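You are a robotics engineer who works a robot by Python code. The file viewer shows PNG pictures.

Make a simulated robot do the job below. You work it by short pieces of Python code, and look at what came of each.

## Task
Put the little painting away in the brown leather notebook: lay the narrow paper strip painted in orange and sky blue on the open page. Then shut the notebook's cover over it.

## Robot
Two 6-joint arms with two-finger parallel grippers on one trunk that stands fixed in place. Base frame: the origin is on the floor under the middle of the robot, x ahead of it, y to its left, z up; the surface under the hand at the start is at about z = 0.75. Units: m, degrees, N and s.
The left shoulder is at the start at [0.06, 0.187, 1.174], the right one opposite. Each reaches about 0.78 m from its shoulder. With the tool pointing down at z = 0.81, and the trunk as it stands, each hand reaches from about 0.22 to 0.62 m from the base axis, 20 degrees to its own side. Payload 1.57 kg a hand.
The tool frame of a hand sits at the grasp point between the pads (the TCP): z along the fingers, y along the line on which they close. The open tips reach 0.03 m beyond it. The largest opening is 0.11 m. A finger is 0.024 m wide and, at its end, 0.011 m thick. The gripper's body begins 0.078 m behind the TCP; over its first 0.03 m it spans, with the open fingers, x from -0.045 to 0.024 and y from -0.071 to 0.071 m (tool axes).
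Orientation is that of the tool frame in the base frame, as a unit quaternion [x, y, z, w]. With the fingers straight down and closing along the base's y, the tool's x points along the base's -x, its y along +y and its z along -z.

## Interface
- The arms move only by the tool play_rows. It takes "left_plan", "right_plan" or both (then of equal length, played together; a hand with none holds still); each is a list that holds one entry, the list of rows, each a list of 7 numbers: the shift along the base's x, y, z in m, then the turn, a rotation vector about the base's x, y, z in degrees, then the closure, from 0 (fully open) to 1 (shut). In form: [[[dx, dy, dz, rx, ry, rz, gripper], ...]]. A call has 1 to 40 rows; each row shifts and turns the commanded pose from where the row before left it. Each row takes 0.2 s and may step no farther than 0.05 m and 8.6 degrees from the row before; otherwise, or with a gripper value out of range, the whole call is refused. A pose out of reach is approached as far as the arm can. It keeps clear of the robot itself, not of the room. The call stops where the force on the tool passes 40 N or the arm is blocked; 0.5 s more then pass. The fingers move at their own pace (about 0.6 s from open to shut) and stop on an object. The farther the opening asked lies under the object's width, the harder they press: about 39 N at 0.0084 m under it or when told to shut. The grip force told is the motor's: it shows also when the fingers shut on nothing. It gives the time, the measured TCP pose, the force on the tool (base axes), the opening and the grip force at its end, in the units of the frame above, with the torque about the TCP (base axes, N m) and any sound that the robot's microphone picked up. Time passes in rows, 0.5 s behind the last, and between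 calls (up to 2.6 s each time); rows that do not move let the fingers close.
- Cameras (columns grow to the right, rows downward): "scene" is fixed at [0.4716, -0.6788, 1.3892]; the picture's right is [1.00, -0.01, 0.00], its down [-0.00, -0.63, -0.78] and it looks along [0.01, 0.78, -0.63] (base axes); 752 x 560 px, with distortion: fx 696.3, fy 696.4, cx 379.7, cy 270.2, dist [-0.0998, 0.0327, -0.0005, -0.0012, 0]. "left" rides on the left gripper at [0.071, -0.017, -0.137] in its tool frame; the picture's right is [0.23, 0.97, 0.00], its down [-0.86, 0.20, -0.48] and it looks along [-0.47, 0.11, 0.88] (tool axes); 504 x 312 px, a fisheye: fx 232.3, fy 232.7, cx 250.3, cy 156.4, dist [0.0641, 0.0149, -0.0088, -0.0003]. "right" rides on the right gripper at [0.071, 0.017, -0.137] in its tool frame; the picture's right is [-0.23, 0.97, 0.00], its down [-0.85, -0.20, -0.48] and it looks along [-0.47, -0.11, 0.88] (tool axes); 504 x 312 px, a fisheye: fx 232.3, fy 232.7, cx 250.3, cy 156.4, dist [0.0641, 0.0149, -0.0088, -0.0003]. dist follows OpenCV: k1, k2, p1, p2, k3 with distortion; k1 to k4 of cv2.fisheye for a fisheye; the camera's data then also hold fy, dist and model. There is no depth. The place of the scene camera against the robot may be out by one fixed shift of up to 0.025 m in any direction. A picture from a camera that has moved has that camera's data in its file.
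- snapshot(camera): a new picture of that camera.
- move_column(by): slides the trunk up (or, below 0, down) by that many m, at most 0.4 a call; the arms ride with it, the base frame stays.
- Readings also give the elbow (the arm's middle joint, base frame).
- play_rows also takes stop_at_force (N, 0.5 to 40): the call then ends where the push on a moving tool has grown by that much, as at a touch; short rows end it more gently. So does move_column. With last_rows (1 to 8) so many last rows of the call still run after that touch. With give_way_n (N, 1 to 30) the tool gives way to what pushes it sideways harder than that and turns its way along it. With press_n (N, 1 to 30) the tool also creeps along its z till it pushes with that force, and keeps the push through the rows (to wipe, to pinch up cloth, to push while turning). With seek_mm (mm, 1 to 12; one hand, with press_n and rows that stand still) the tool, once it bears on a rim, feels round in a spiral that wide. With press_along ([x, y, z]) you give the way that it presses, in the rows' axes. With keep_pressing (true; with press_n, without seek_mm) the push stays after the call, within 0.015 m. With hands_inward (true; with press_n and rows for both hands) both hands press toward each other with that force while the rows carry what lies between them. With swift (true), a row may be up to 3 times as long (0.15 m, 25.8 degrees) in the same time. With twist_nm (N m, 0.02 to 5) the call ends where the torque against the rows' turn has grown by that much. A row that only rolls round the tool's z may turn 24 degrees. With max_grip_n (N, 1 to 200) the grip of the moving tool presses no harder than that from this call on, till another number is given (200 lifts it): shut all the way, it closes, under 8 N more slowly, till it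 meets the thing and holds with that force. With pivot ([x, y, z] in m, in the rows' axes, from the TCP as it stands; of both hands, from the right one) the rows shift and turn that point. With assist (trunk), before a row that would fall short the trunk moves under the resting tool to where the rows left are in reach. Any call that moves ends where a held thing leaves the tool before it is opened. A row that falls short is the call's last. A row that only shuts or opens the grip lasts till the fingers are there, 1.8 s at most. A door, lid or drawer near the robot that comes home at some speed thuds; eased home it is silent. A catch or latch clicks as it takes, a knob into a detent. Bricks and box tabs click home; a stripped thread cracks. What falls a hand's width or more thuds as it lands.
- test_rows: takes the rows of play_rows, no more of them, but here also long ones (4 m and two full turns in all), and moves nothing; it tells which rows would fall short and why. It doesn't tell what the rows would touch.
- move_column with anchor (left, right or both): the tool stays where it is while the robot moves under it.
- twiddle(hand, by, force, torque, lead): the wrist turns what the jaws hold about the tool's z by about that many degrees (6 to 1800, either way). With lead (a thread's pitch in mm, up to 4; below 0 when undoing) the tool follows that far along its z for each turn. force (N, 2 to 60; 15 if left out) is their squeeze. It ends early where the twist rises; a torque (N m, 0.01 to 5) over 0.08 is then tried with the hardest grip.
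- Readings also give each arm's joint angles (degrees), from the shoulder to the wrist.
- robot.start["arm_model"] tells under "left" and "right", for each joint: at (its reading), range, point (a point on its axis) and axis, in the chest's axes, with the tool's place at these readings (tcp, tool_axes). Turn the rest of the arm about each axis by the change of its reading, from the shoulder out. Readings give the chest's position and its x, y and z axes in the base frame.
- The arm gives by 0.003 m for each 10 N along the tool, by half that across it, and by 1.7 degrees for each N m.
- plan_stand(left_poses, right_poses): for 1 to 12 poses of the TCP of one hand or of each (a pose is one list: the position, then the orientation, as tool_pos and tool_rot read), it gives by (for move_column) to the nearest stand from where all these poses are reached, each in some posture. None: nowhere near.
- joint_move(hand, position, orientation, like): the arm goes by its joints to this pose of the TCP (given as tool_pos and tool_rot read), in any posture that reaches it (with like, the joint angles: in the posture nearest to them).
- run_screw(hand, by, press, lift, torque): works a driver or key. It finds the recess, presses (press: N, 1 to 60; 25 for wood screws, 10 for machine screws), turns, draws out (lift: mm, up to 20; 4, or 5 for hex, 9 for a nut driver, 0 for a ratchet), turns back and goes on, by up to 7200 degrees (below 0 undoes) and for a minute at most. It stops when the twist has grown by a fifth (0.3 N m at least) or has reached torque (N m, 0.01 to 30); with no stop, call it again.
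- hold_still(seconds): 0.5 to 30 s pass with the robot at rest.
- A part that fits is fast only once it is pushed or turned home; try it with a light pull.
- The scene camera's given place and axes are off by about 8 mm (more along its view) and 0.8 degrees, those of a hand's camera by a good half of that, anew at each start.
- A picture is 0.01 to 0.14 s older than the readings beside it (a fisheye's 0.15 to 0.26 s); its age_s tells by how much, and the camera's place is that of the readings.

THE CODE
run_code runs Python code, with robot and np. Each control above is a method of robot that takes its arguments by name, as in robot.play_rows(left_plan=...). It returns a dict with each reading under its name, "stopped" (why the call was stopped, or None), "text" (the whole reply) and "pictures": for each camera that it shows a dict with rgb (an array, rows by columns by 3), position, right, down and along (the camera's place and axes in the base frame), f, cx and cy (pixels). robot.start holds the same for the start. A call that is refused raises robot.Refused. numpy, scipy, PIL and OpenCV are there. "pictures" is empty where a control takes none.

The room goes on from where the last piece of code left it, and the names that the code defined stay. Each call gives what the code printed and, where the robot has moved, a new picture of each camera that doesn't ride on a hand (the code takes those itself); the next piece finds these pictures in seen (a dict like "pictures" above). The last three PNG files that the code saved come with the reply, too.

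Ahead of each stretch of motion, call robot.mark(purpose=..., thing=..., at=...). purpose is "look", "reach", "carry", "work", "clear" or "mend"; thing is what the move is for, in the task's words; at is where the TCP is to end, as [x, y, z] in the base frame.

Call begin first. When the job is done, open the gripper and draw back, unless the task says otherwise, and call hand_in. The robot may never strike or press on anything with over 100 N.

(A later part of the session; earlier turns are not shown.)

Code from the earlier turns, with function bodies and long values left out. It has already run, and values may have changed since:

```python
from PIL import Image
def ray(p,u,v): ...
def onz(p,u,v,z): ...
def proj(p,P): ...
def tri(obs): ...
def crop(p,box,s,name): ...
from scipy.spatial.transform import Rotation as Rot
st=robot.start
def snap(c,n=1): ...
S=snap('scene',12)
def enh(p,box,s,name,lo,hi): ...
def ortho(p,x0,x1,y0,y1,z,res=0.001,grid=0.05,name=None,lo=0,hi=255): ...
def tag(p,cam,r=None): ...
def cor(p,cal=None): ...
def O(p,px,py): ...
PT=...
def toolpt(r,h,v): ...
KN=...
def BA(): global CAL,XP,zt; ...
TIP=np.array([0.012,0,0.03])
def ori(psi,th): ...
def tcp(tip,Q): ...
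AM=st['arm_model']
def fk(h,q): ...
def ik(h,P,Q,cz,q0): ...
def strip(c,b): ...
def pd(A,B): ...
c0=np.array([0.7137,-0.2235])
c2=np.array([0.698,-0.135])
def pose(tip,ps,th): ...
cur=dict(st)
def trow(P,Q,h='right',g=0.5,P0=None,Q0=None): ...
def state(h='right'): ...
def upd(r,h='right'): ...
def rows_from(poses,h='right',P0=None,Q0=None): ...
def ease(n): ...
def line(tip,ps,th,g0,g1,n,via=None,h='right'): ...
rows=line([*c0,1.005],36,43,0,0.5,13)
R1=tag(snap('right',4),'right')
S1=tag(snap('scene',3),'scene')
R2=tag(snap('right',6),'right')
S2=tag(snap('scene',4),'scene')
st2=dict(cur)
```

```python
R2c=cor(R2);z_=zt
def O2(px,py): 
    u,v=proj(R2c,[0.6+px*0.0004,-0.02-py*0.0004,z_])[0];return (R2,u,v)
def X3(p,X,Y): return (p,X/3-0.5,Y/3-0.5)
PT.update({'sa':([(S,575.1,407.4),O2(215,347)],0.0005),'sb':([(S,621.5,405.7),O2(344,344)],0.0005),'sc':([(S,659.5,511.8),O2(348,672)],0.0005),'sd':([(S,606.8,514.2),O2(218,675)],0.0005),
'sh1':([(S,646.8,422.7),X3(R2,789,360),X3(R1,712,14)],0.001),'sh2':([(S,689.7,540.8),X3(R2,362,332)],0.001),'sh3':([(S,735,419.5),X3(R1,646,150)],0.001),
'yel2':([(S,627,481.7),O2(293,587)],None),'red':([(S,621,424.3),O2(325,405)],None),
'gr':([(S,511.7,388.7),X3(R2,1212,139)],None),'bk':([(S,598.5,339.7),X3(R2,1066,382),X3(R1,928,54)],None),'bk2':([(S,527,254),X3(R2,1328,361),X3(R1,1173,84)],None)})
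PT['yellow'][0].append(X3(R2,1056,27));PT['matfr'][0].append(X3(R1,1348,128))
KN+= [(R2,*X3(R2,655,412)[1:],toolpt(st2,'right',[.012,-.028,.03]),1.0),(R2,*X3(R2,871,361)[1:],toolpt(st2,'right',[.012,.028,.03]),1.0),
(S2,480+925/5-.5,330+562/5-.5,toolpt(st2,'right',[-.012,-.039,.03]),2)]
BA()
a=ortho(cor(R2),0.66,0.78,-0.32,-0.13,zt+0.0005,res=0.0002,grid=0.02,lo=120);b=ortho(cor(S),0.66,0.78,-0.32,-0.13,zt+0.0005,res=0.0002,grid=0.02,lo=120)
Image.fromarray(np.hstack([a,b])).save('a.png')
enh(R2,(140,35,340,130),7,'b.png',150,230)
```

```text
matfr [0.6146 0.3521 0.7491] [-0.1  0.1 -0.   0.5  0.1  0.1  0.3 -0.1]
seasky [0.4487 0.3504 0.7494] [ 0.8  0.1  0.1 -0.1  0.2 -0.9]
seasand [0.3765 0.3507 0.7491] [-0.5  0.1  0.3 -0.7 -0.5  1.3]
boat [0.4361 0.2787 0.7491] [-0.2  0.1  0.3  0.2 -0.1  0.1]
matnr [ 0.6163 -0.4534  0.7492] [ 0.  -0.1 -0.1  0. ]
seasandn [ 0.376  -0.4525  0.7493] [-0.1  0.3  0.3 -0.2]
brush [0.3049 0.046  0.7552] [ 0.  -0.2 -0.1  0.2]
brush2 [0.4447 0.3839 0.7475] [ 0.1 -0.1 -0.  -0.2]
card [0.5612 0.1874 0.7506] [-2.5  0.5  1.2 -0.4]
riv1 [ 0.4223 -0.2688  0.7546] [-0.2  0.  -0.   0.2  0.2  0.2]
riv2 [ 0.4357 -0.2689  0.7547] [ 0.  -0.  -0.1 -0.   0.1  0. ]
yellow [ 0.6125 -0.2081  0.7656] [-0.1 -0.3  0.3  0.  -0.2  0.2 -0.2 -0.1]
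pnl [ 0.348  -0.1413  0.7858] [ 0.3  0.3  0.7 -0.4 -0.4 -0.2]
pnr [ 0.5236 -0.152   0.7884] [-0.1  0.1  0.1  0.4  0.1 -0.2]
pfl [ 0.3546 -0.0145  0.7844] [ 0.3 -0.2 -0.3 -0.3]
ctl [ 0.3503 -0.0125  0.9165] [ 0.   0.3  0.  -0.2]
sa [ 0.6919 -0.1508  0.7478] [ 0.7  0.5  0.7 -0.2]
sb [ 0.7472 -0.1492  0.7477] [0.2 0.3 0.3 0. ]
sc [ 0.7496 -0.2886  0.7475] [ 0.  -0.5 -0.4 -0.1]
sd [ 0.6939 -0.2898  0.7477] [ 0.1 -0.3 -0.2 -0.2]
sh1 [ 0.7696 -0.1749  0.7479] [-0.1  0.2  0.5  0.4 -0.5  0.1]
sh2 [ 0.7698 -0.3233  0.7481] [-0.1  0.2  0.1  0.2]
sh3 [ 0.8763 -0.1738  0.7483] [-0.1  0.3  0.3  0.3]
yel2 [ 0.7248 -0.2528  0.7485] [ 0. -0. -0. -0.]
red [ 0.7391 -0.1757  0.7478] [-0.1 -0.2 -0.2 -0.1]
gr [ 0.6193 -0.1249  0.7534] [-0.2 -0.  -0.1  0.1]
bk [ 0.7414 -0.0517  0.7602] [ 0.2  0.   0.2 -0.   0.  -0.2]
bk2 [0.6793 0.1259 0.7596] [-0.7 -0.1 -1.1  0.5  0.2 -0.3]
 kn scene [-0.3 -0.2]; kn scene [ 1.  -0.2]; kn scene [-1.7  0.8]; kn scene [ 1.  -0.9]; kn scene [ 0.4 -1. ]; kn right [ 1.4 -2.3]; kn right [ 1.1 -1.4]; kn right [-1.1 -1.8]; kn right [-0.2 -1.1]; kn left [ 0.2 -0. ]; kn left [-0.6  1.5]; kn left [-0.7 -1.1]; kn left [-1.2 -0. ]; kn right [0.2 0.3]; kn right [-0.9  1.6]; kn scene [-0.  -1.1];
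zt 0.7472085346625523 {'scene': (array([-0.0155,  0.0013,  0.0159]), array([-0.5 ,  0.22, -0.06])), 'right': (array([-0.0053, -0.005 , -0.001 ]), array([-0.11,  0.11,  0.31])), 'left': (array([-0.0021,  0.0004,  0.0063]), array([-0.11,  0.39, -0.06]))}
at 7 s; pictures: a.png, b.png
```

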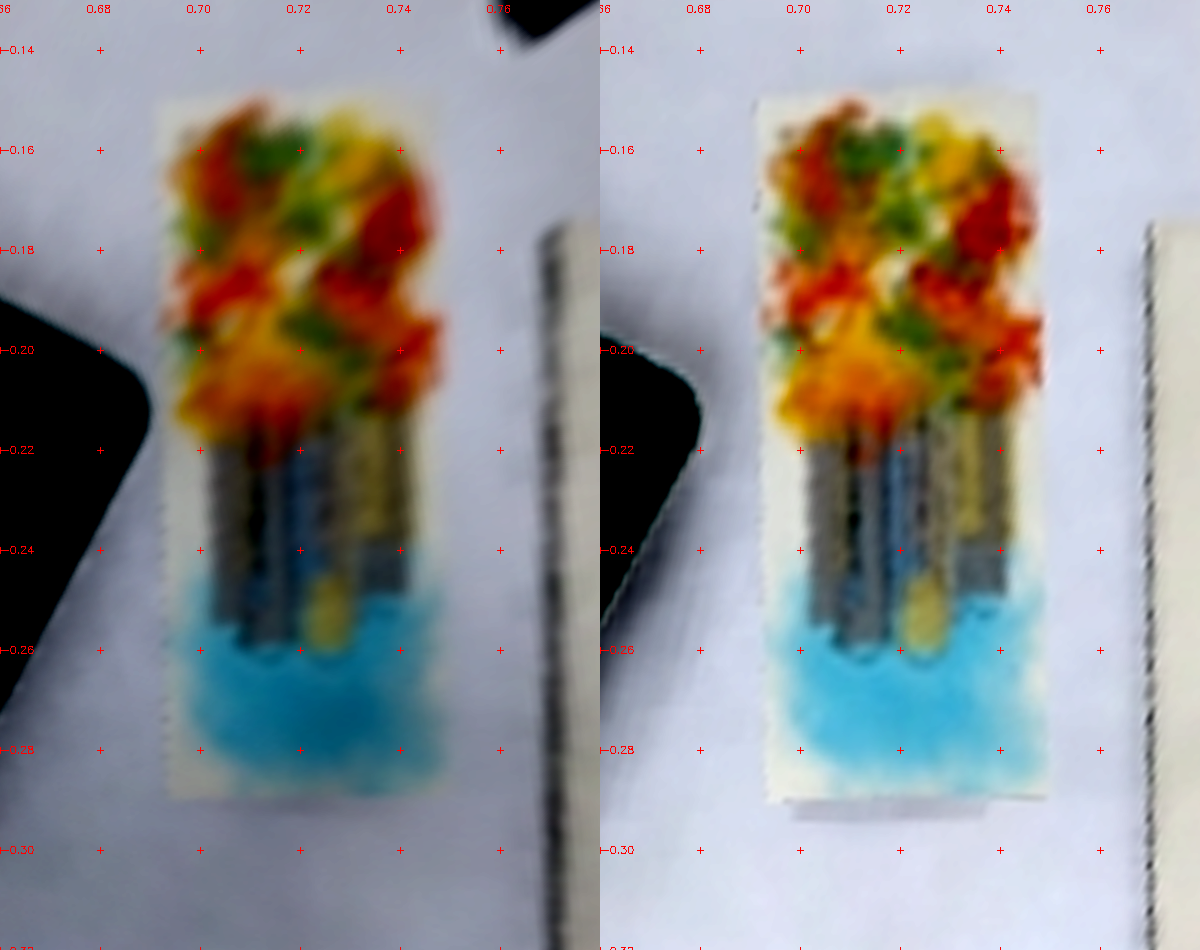

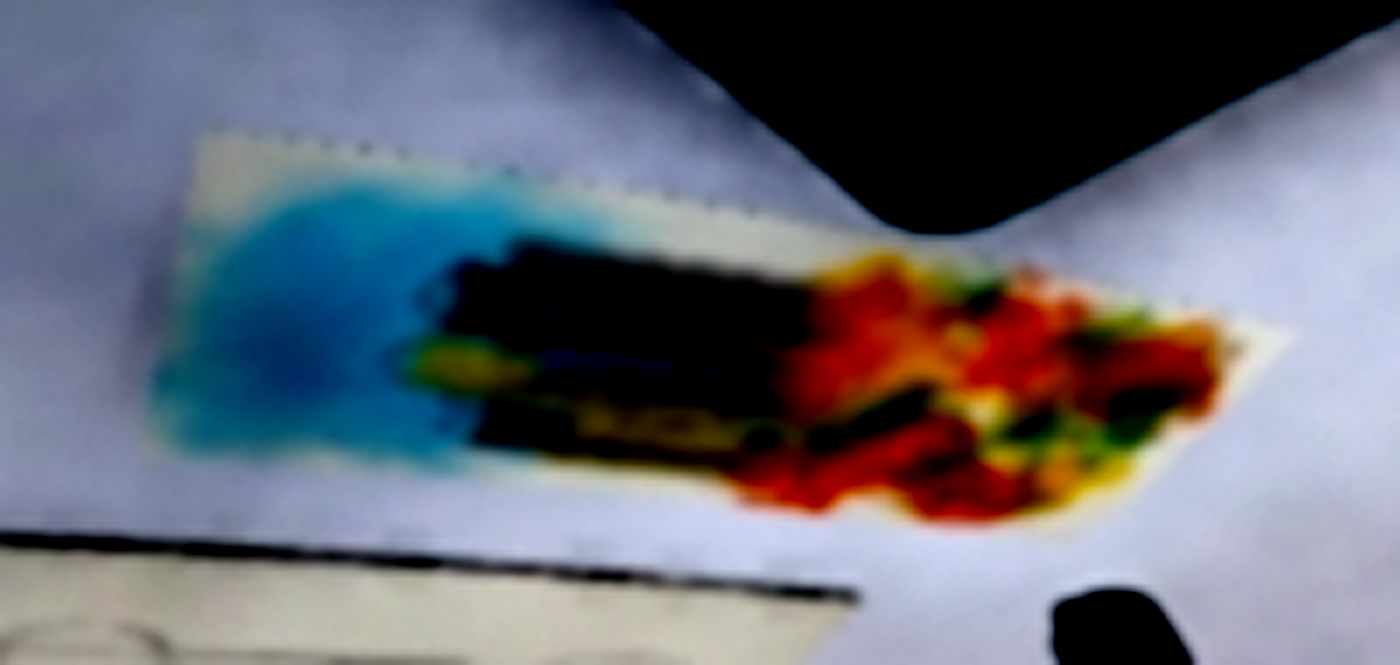

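```python
c0=np.array([0.7204,-0.2196]);Q=ori(36,44)
t0,p0,h0,_=state();poses=[]
for s in ease(7):
    Qs=ori(p0+(36-p0)*s,h0+(44-h0)*s);poses.append((tcp(t0+(np.array([*c0,0.753])-t0)*s,Qs),Qs,0.5))
for z in np.arange(0.752,0.7419,-0.001): poses.append((tcp([*c0,z],Q),Q,0.5))
rows=rows_from(poses);print(robot.test_rows(right_plan=[rows])['text'])
robot.mark(purpose='reach',thing='narrow paper strip painted in orange and sky blue',at=pose([*c0,0.748],36,44)[:3])
upd(robot.play_rows(right_plan=[rows],stop_at_force=3))
R3=tag(snap('right',6),'right');st3=dict(cur)
crop(R3,(100,40,400,220),5,'a.png')
ortho(cor(R3),0.64,0.80,-0.32,-0.12,zt+0.0005,res=0.0002,grid=0.02,lo=100,name='b.png');
```

```text
every row is in reach
tip [ 0.7195 -0.2207  0.7506] psi 36.2 th 44.0 roll 0.06 F [-0.3, -0.2, 0.2] T [-0.01, 0.01, -0.02] w 0.0549 gf 0.2 q [15.2, 73.0, 0.0, 36.9, 45.8, 49.2, -75.9] stopped stopped in row 12 (right hand): the force on the tool changed by as much as was asked; the commanded pose now lies on the row's line, as far along as the tool got ['time: 10.7', "right joints allow a turn about the tool's z of: [250.0, -90.0]", 'chest position: [0.0017, -0.0008, 0.959]', "stopped in row 12 (right hand): the force on the tool changed by as much as was asked; the commanded pose now lies on the row's line, as far along as the tool got"]
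at 11 s; pictures: scene, a.png, b.png
```

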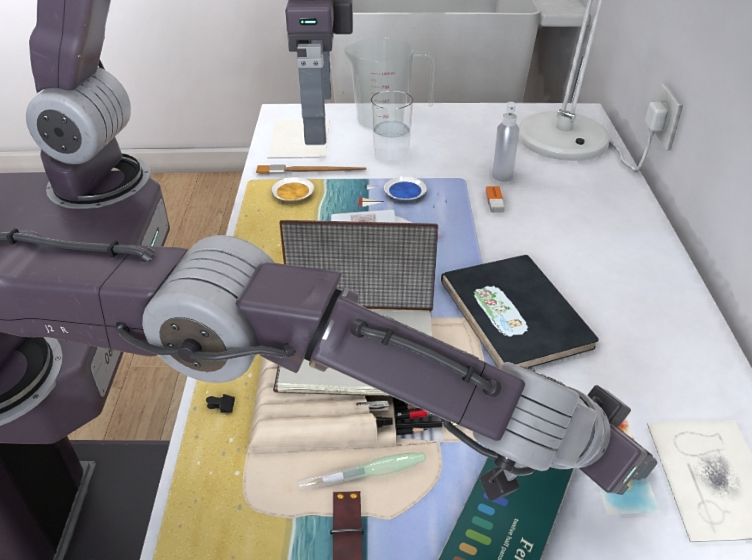

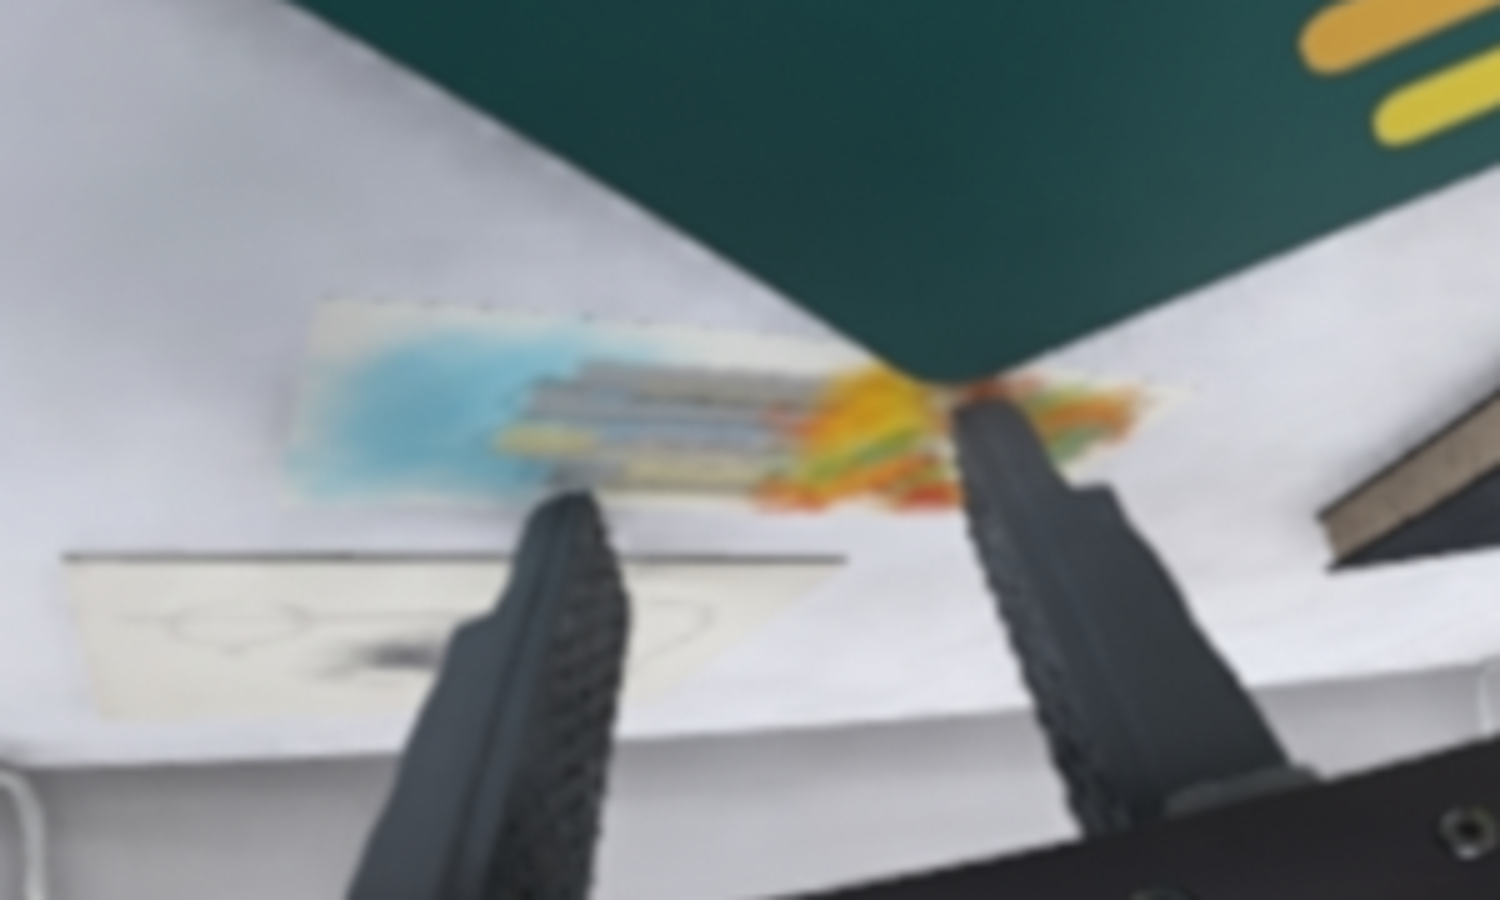

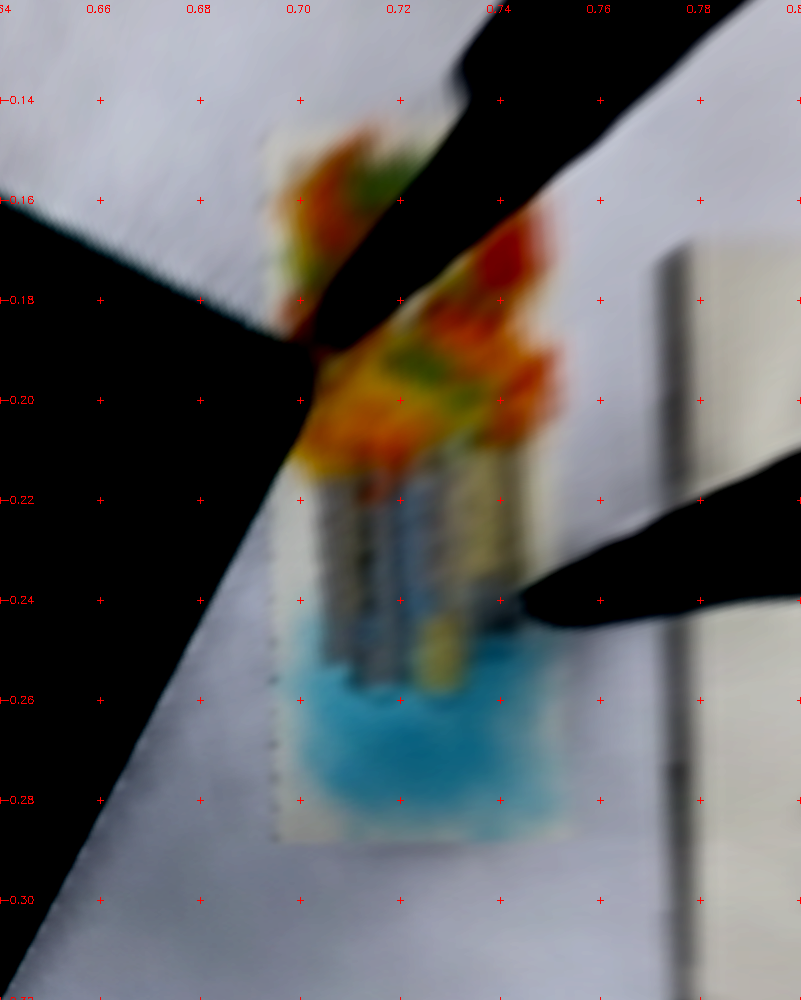

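```python
R3c=cor(R3);z3=zt+0.0005
def O3(px,py): 
    u,v=proj(R3c,[0.64+px*0.0002,-0.12-py*0.0002,z3])[0];return (R3,u,v)
PT['sa'][0].append(O3(268,132));PT['sc'][0].append(O3(570,838));PT['sd'][0].append(O3(277,844));PT['yel2'][0].append(O3(445,654));PT['red'][0].append(O3(507,252))
PT['sh1'][0].append((R3,100+848/5-.5,40+560/5-.5));PT['sh2'][0].append((R3,100+62/5-.5,40+556/5-.5))
ZT=[0.749,0.001]
import io,contextlib
with contextlib.redirect_stdout(io.StringIO()): BA()
print(zt,{k:XP[k] for k in('sa','sb','sc','sd','yel2','red','sh1','gr','bk','pnl','pnr','pfl','ctl')})
Sc=cor(S);old=cor(S,{'scene':np.r_[-0.0149,0.0052,0.02,np.radians([-0.19,0.09,0.27])]})
def re(x,y,z): u,v=proj(old,[x,y,0.75326])[0];return tuple(onz(Sc,u,v,z)[:2])
OB=dict(tin=[re(0.604,-0.172,.766),re(0.672,-0.209,.766),re(0.675,-0.221,.766),re(0.612,-0.338,.766),re(0.515,-0.335,.766)],green=[re(.562,-.118,.755),re(.616,-.125,.755),re(.61,-.174,.75),re(.555,-.167,.75)],
 black=[re(.61,-.101,zt),re(.736,-.06,zt),(0.68,0.12),(0.55,0.08)],sheet=[re(.762,-.178,zt),re(.867,-.178,zt),re(.867,-.326,zt),re(.762,-.326,zt)])
print({k:np.array(v).round(3).tolist() for k,v in OB.items()})
cs=np.mean([XP[k][:2] for k in('sa','sb','sc','sd')],0);print(cs)
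c1=np.array([0.738,-0.148]);c2=np.array([0.700,-0.134]);q=cur['right_joint angles']
for s in np.linspace(0,1,11):
    c=(1-s)**2*cs+2*s*(1-s)*c1+s*s*c2;k=s**1.3
    Q=ori(36-58*k,44-11*s);q,e,js=ik('right',tcp([*c,0.75],Q),Q,0.959,q)
    print(round(s,2),c,{n:round(pd(strip(c,90.9-58*k),o)) for n,o in OB.items()},q.round(0),round(e,1),js[5])
print('cover',[onz(cor(S1),u,v,0.9165) for u,v in((279.5,221),(437.3,224.5))])
```

```text
0.7491970847453623 {'sa': array([ 0.69  , -0.1518,  0.7499]), 'sb': array([ 0.7453, -0.1504,  0.7496]), 'sc': array([ 0.7473, -0.2886,  0.7497]), 'sd': array([ 0.692 , -0.2897,  0.7496]), 'yel2': array([ 0.7225, -0.2534,  0.7507]), 'red': array([ 0.7369, -0.176 ,  0.7497]), 'sh1': array([ 0.7676, -0.1753,  0.75  ]), 'gr': array([ 0.6193, -0.1234,  0.7527]), 'bk': array([ 0.7408, -0.0515,  0.7607]), 'pnl': array([ 0.3481, -0.141 ,  0.7865]), 'pnr': array([ 0.5232, -0.1519,  0.7894]), 'pfl': array([ 0.355 , -0.0141,  0.785 ]), 'ctl': array([ 0.3505, -0.0123,  0.917 ])}
{'tin': [[0.603, -0.182], [0.67, -0.218], [0.673, -0.23], [0.612, -0.345], [0.516, -0.342]], 'green': [[0.564, -0.12], [0.618, -0.126], [0.613, -0.171], [0.558, -0.164]], 'black': [[0.613, -0.097], [0.741, -0.055], [0.68, 0.12], [0.55, 0.08]], 'sheet': [[0.768, -0.174], [0.874, -0.173], [0.875, -0.323], [0.768, -0.323]]}
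[ 0.7186 -0.2201]
0.0 [ 0.7186 -0.2201] {'tin': 18, 'green': 74, 'black': 75, 'sheet': 21} [ 15.  74.   0.  36.  46.  49. -76.] 0.0 [ 0.5722 -0.3265  0.9547]
0.1 [ 0.7219 -0.2063] {'tin': 20, 'green': 79, 'black': 63, 'sheet': 17} [ 13.  71.   0.  41.  44.  44. -72.] 0.0 [ 0.5736 -0.3029  0.9581]
0.2 [ 0.7241 -0.1936] {'tin': 19, 'green': 85, 'black': 51, 'sheet': 14} [ 10.  68.   0.  46.  42.  39. -66.] 0.0 [ 0.5725 -0.277   0.9615]
0.3 [ 0.7251 -0.1821] {'tin': 14, 'green': 84, 'black': 41, 'sheet': 13} [  7.  66.   0.  50.  38.  33. -57.] 0.0 [ 0.5706 -0.2504  0.9648]
0.4 [ 0.725  -0.1717] {'tin': 5, 'green': 80, 'black': 33, 'sheet': 14} [  4.  64.   0.  53.  31.  29. -45.] 0.0 [ 0.5685 -0.2237  0.968 ]
0.5 [ 0.7237 -0.1625] {'tin': 2, 'green': 71, 'black': 26, 'sheet': 17} [  1.  63.   0.  55.  20.  26. -29.] 0.0 [ 0.5668 -0.1971  0.9711]
0.6 [ 0.7212 -0.1545] {'tin': 10, 'green': 59, 'black': 21, 'sheet': 22} [-2. 62.  0. 56.  6. 25. -9.] 0.0 [ 0.5658 -0.1712  0.9741]
0.7 [ 0.7176 -0.1476] {'tin': 15, 'green': 45, 'black': 17, 'sheet': 28} [-5. 63.  0. 55. -7. 27. 10.] 0.0 [ 0.5657 -0.1464  0.9771]
0.8 [ 0.7129 -0.1419] {'tin': 15, 'green': 32, 'black': 16, 'sheet': 34} [ -7.  63.   0.  53. -16.  31.  26.] 0.0 [ 0.5666 -0.1229  0.98  ]
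0.9 [ 0.707  -0.1374] {'tin': 13, 'green': 21, 'black': 16, 'sheet': 39} [-10.  65.   0.  49. -22.  37.  39.] 0.0 [ 0.5685 -0.1014  0.9828]
1.0 [ 0.7   -0.134] {'tin': 13, 'green': 11, 'black': 18, 'sheet': 43} [-12.  67.   0.  44. -26.  44.  48.] 0.0 [ 0.5715 -0.0821  0.9855]
cover [array([ 0.3494, -0.0121,  0.9165]), array([ 0.5296, -0.0202,  0.9165])]
at 11 s; pictures: none, as the robot has not moved
```

```python
t0,p0,h0,_=state();cs=t0[:2].copy();zc=t0[2]
def dragpose(s):
    c=(1-s)**2*cs+2*s*(1-s)*c1+s*s*c2;k=s**1.8
    Q=ori(p0-58*k,44-11*s);return c,k,Q
print([min(round(pd(strip(dragpose(s)[0],90.9-58*dragpose(s)[1]),o)) for o in OB.values()) for s in np.linspace(0,1,21)])
ss=[0,0,0]+list(0.6*ease(14))
poses=[(tcp([*dragpose(s)[0],zc],dragpose(s)[2]),dragpose(s)[2],0.5) for s in ss]
rows=rows_from(poses,P0=poses[0][0],Q0=poses[0][1]);print(robot.test_rows(right_plan=[rows])['text'])
robot.mark(purpose='work',thing='narrow paper strip painted in orange and sky blue',at=pose([*c2,0.75],-22,33)[:3])
upd(robot.play_rows(right_plan=[rows],press_n=4,press_along=[0,0,-1]))
print(dragpose(.6)[:2])
def look(z=None,box=(0.6,0.82,-0.28,-0.04)):
    global Rn,Sn
    Rn=tag(snap('right',5),'right');Sn=tag(snap('scene',4),'scene');z=z or zt+0.0007
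    crop(Rn,(100,40,400,220),5,'a.png')
    Image.fromarray(np.hstack([ortho(cor(p),*box,z,res=0.0003,grid=0.02,lo=60) for p in(Rn,Sn)])).save('b.png')
look()
```

```text
[19, 18, 17, 16, 15, 14, 13, 14, 13, 9, 7, 4, 7, 11, 14, 12, 12, 12, 13, 13, 11]
every row is in reach
tip [ 0.7223 -0.154   0.7514] psi 13.3 th 37.9 roll 0.07 F [0.6, -0.1, 3.7] T [-0.04, -0.03, 0.04] w 0.0549 gf 0.4 q [0.3, 62.4, 0.0, 55.4, 18.9, 26.3, -27.8] stopped None ['time: 14.4', "right joints allow a turn about the tool's z of: [200.0, -140.0]", 'chest position: [0.0013, -0.0005, 0.9591]']
(array([ 0.7214, -0.1546]), 0.3987238835693844)
at 14 s; pictures: scene, a.png, b.png
```

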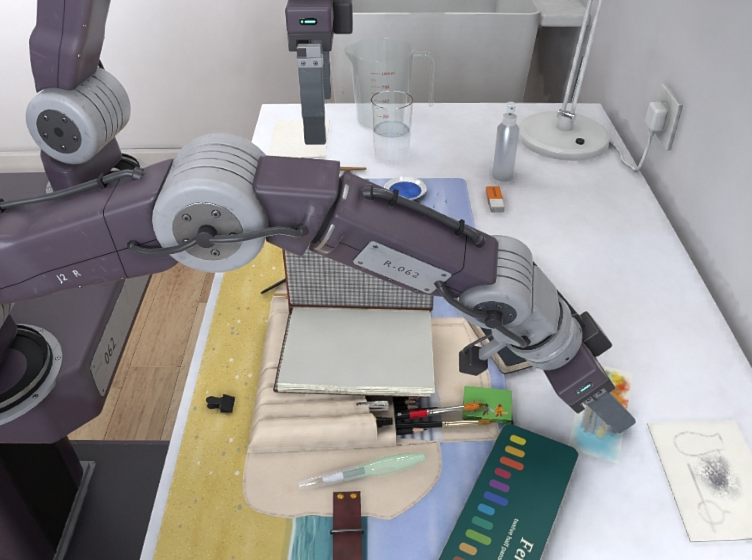

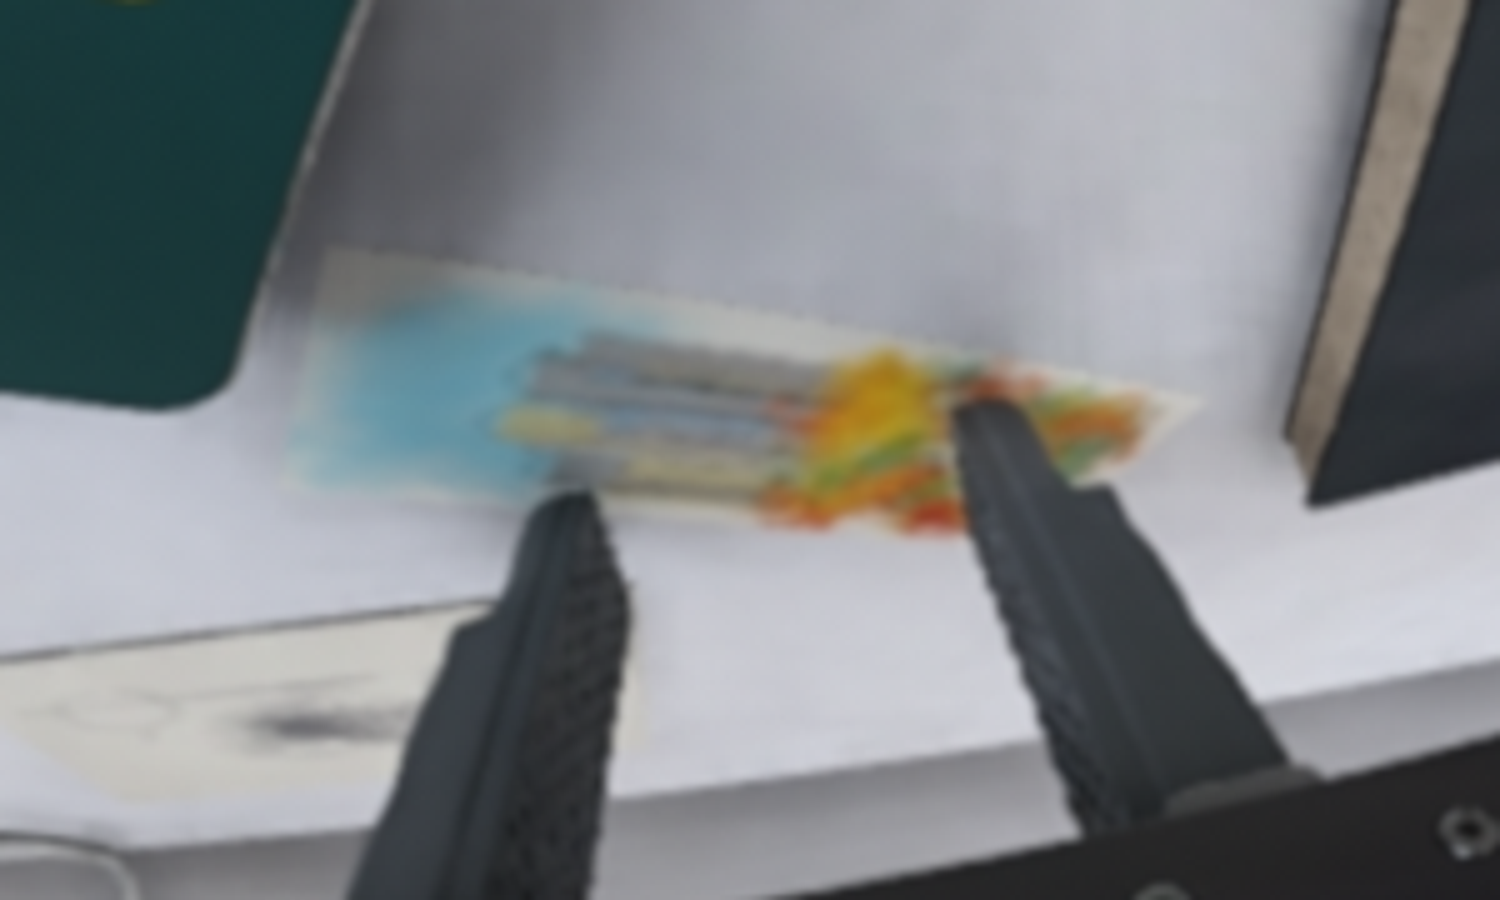

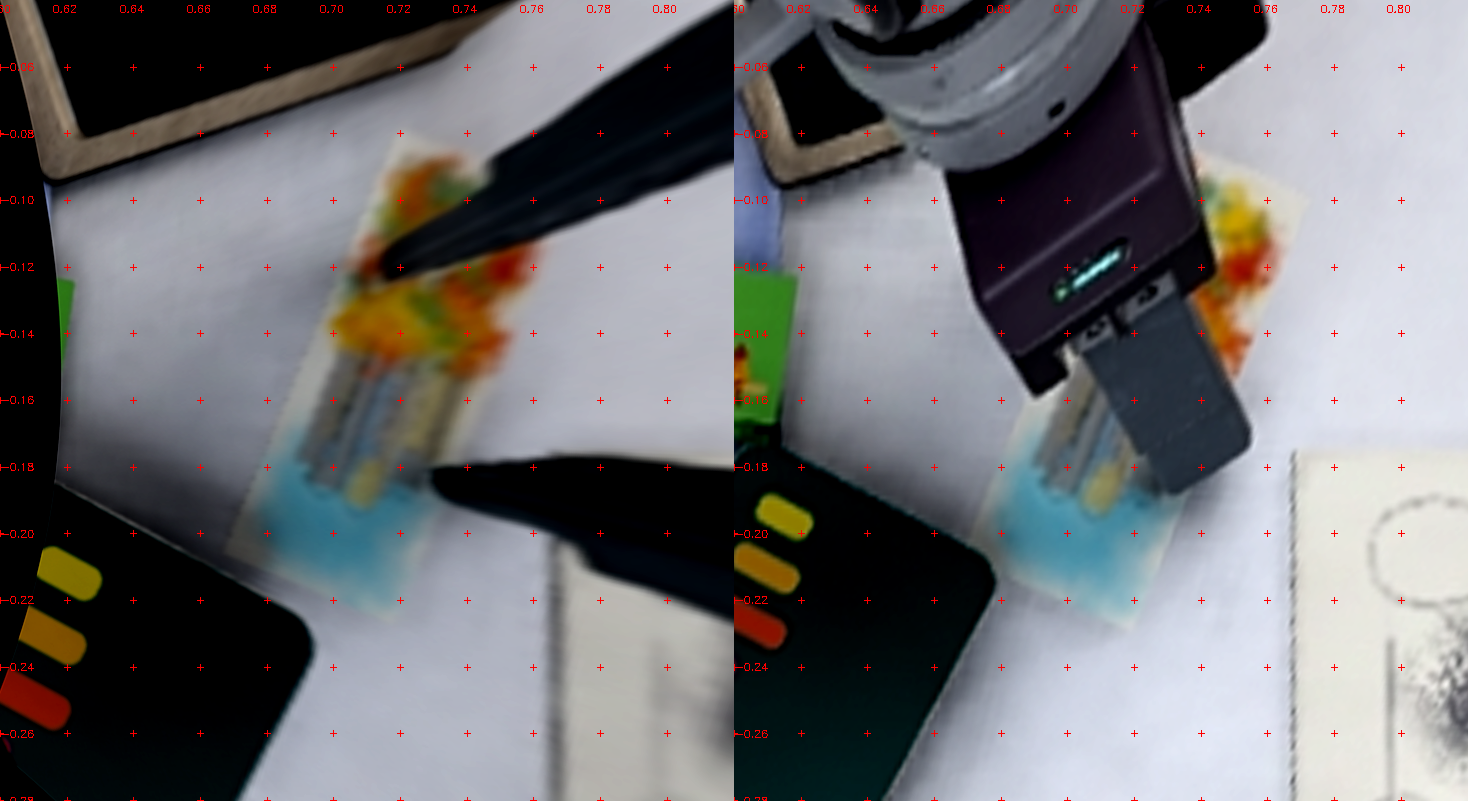

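```python
ss=[0.6]+list(0.6+0.4*ease(13))
poses=[(tcp([*dragpose(s)[0],zc],dragpose(s)[2]),dragpose(s)[2],0.5) for s in ss]
rows=rows_from(poses[1:],P0=poses[0][0],Q0=poses[0][1]);print(robot.test_rows(right_plan=[rows])['text'])
upd(robot.play_rows(right_plan=[rows],press_n=4,press_along=[0,0,-1]))
look()
```

```text
every row is in reach
tip [ 0.7    -0.1312  0.7514] psi -21.7 th 33.5 roll 0.01 F [-0.1, -0.6, 4.4] T [0.01, -0.06, -0.01] w 0.0549 gf 0.0 q [-11.9, 65.6, 0.0, 46.0, -26.8, 42.7, 49.2] stopped None ['time: 17.3', "right joints allow a turn about the tool's z of: [120.0, -220.0]", 'chest position: [0.002, -0.0001, 0.9591]']
at 17 s; pictures: scene, a.png, b.png
```

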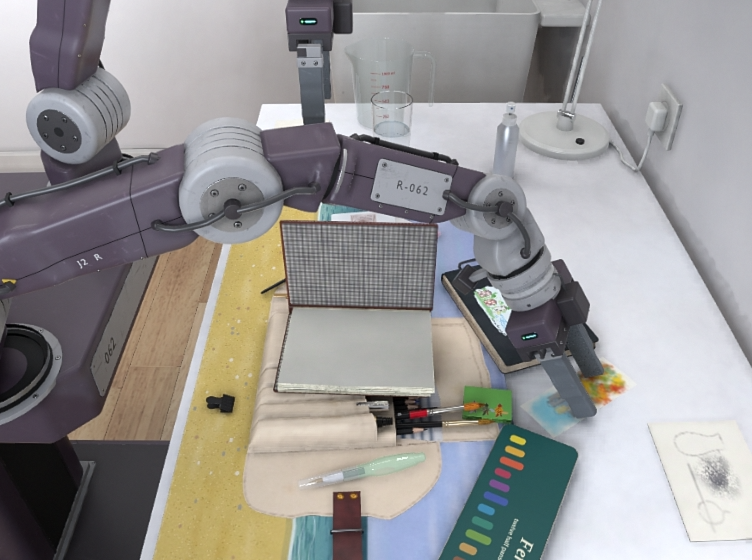

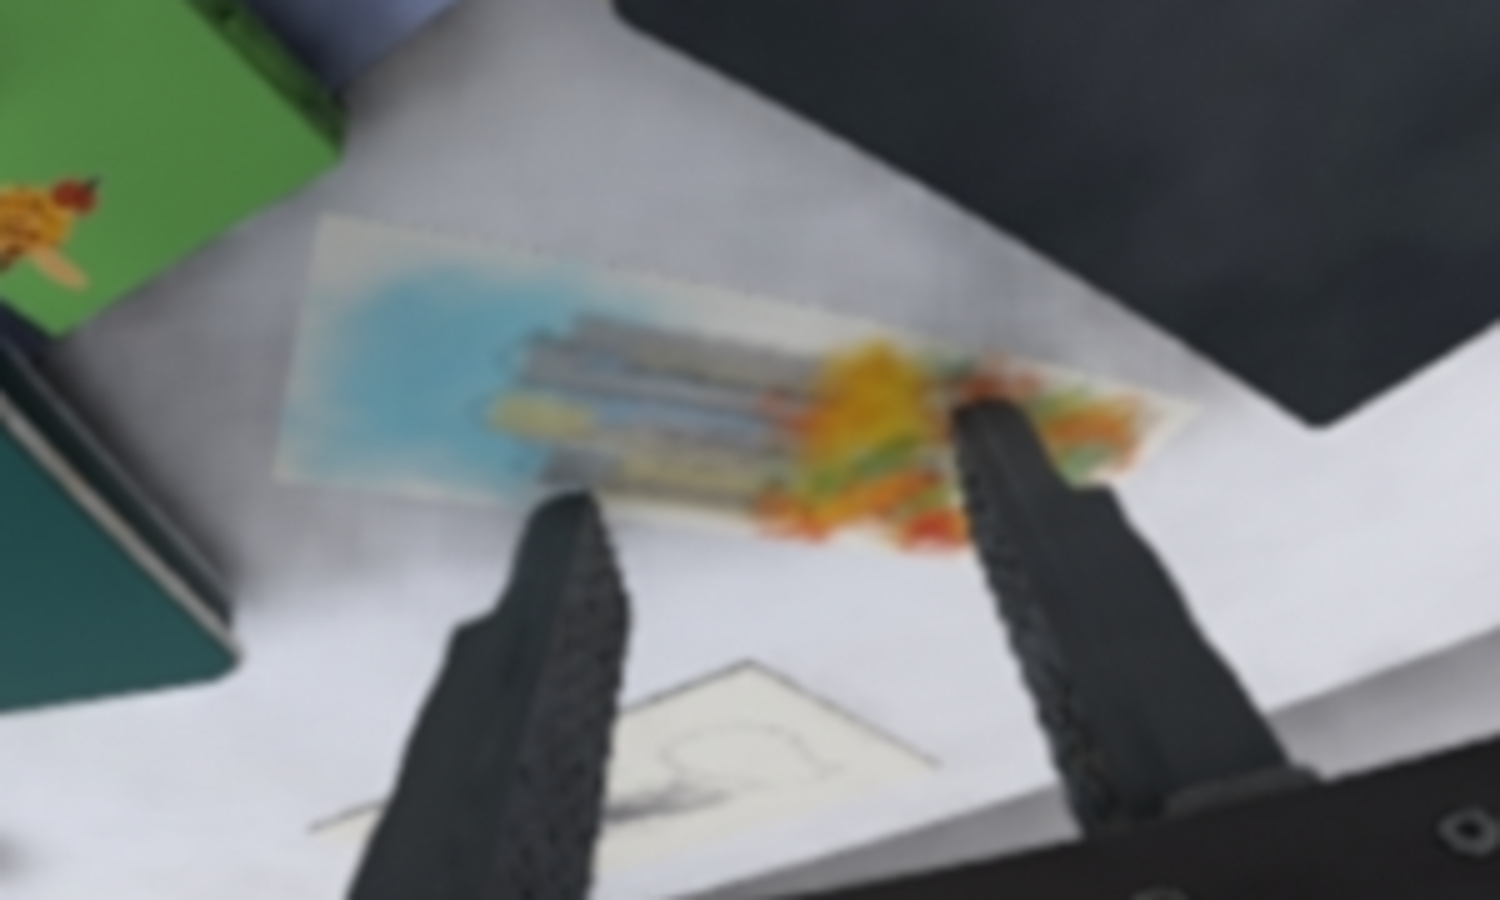

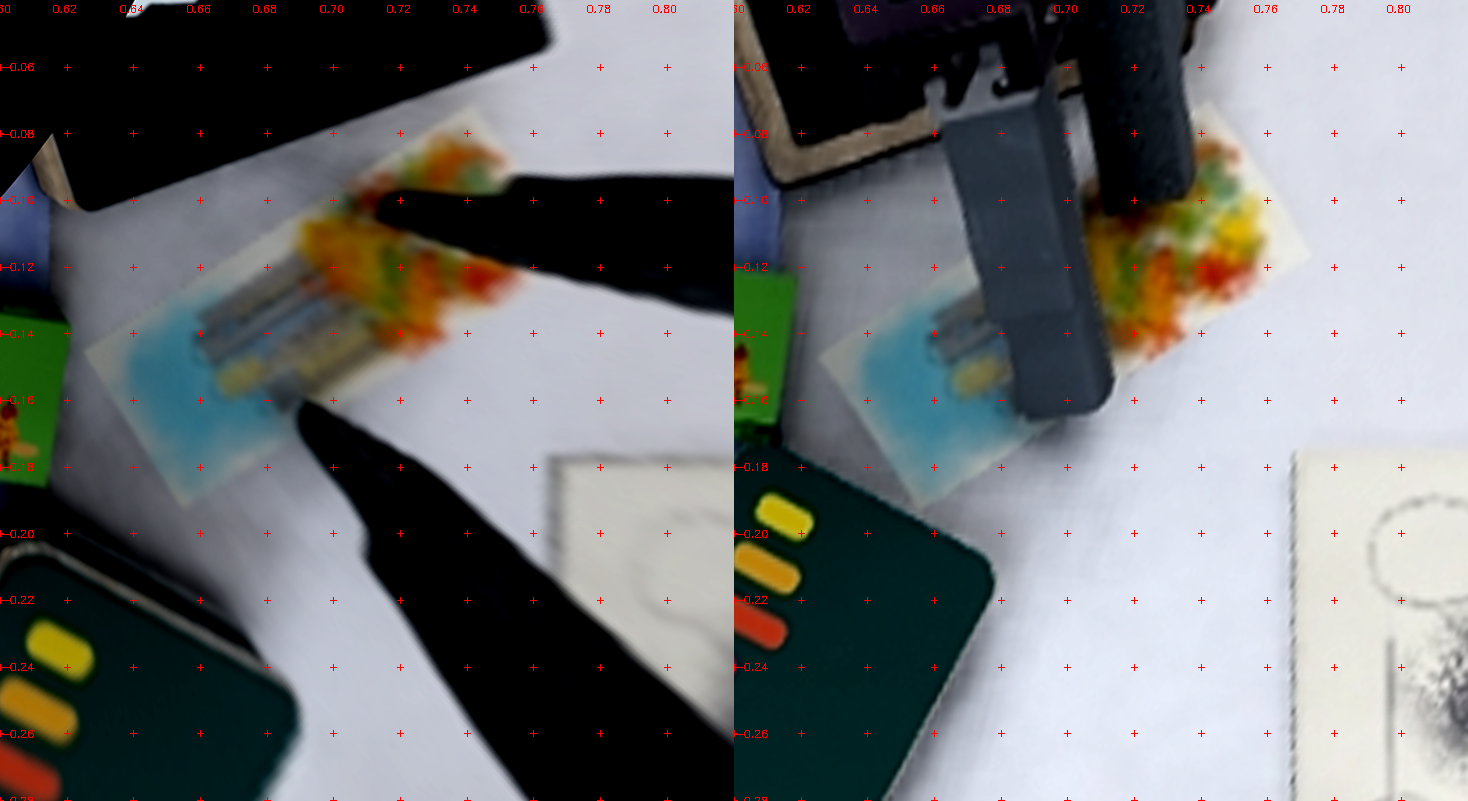

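```python
cg=np.array([0.6992,-0.1314]);t0,p0,h0,_=state();G=1-0.067/0.11
Q0=ori(p0,h0);poses=[(tcp(t0+[0,0,0.004],Q0),Q0,0.5)]
for s in ease(12):
    Q=ori(p0+(33-p0)*s,h0+(30.5-h0)*s);z=0.7585-0.0025*s+0.004*np.sin(np.pi*s)
    poses.append((tcp([*(t0[:2]+(cg-t0[:2])*s),z],Q),Q,0.5+(G-0.5)*min(1,max(0,(s-0.2)*3))))
rows=rows_from(poses);print(np.abs(rows).max(0),robot.test_rows(right_plan=[rows])['text'])
robot.mark(purpose='reach',thing='narrow paper strip painted in orange and sky blue',at=pose([*cg,0.75],33,30.5)[:3])
upd(robot.play_rows(right_plan=[rows]))
look()
```

```text
[0.0003 0.0007 0.004  0.113  0.3682 6.7684 0.5   ] every row is in reach
tip [ 0.699  -0.1327  0.7535] psi 32.9 th 30.4 roll 0.11 F [0.3, -0.4, -0.2] T [0.01, 0.0, 0.03] w 0.0658 gf 0.0 q [1.6, 69.4, 0.0, 35.6, 21.7, 51.1, -44.6] stopped None ['time: 20.1', "right joints allow a turn about the tool's z of: [210.0, -120.0]", 'chest position: [0.0024, -0.0005, 0.9591]']
at 20 s; pictures: scene, a.png, b.png
```

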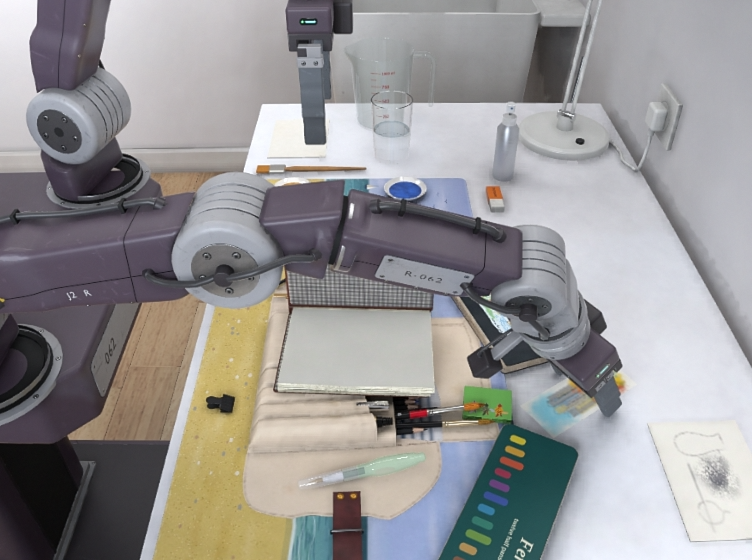

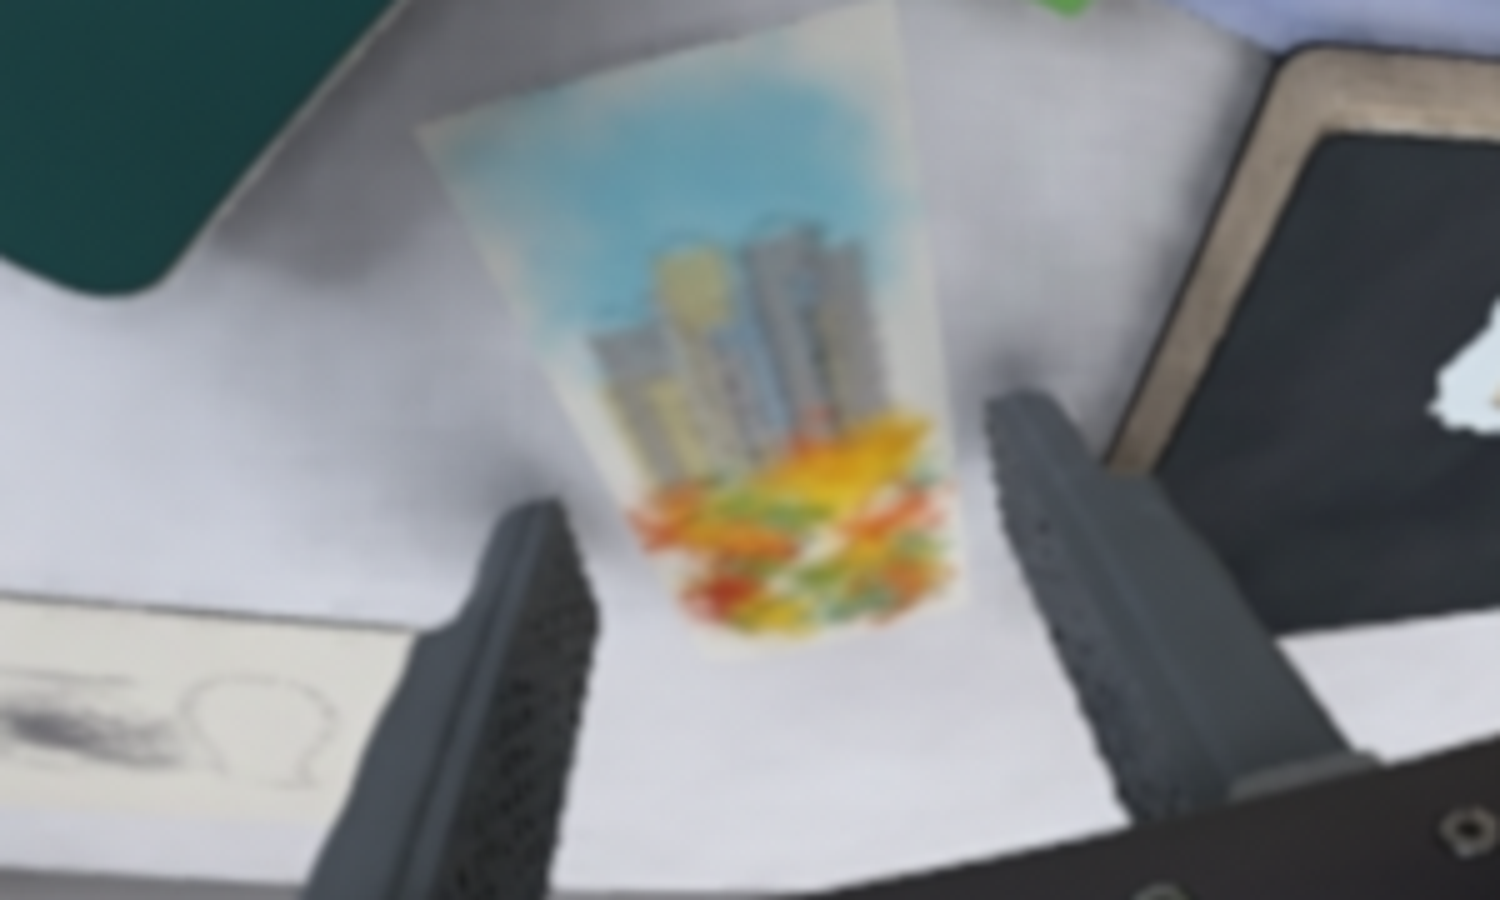

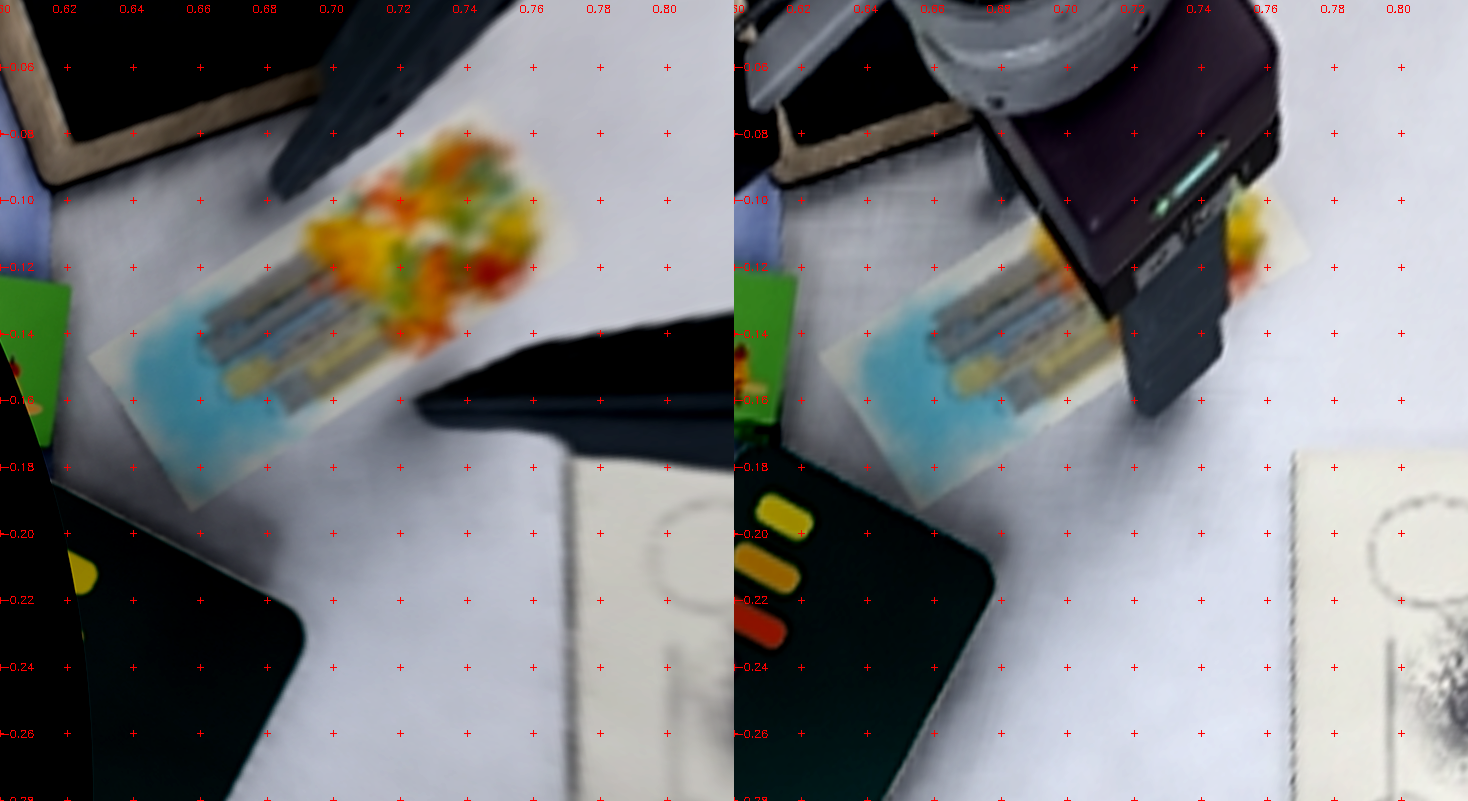

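```python
Rpre,Spre=Rn,Sn
u=np.array([np.cos(np.radians(33)),np.sin(np.radians(33)),0])
rr=-0.08*u
rows=[[0,0.0006,-0.001,rr[0],rr[1],0,G]]+[[0,0,-0.0007,0,0,0,G]]*9
upd(robot.play_rows(right_plan=[rows],stop_at_force=2.5))
G2=1-0.051/0.11
rows=[[0,0,0,0,0,0,G]]*2+[[0,0,0,0,0,0,float(g)] for g in np.linspace(G,G2,5)[1:]]+[[0,0,0,0,0,0,G2]]*3
upd(robot.play_rows(right_plan=[rows],press_n=3,press_along=[0,0,-1],max_grip_n=6))
look()
```

```text
tip [ 0.6996 -0.1316  0.7507] psi 32.8 th 30.6 roll 0.07 F [-0.5, 0.6, -0.1] T [0.0, 0.01, 0.0] w 0.0658 gf 0.1 q [1.5, 69.6, 0.0, 35.9, 21.8, 50.6, -44.6] stopped stopped in row 7 (right hand): the force on the tool changed by as much as was asked; the commanded pose now lies on the row's line, as far along as the tool got ['time: 22.0', "right joints allow a turn about the tool's z of: [210.0, -120.0]", 'chest position: [0.0022, -0.0004, 0.9591]', "stopped in row 7 (right hand): the force on the tool changed by as much as was asked; the commanded pose now lies on the row's line, as far along as the tool got"]
tip [ 0.6992 -0.1318  0.7506] psi 32.7 th 30.1 roll -0.01 F [-1.1, -0.2, 2.1] T [0.0, -0.02, 0.0] w 0.0514 gf 0.0 q [1.4, 70.1, 0.0, 34.8, 21.1, 51.4, -43.9] stopped None ['time: 29.2', "right joints allow a turn about the tool's z of: [210.0, -120.0]", 'chest position: [0.0019, -0.0004, 0.9591]']
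at 29 s; pictures: scene, a.png, b.png
```

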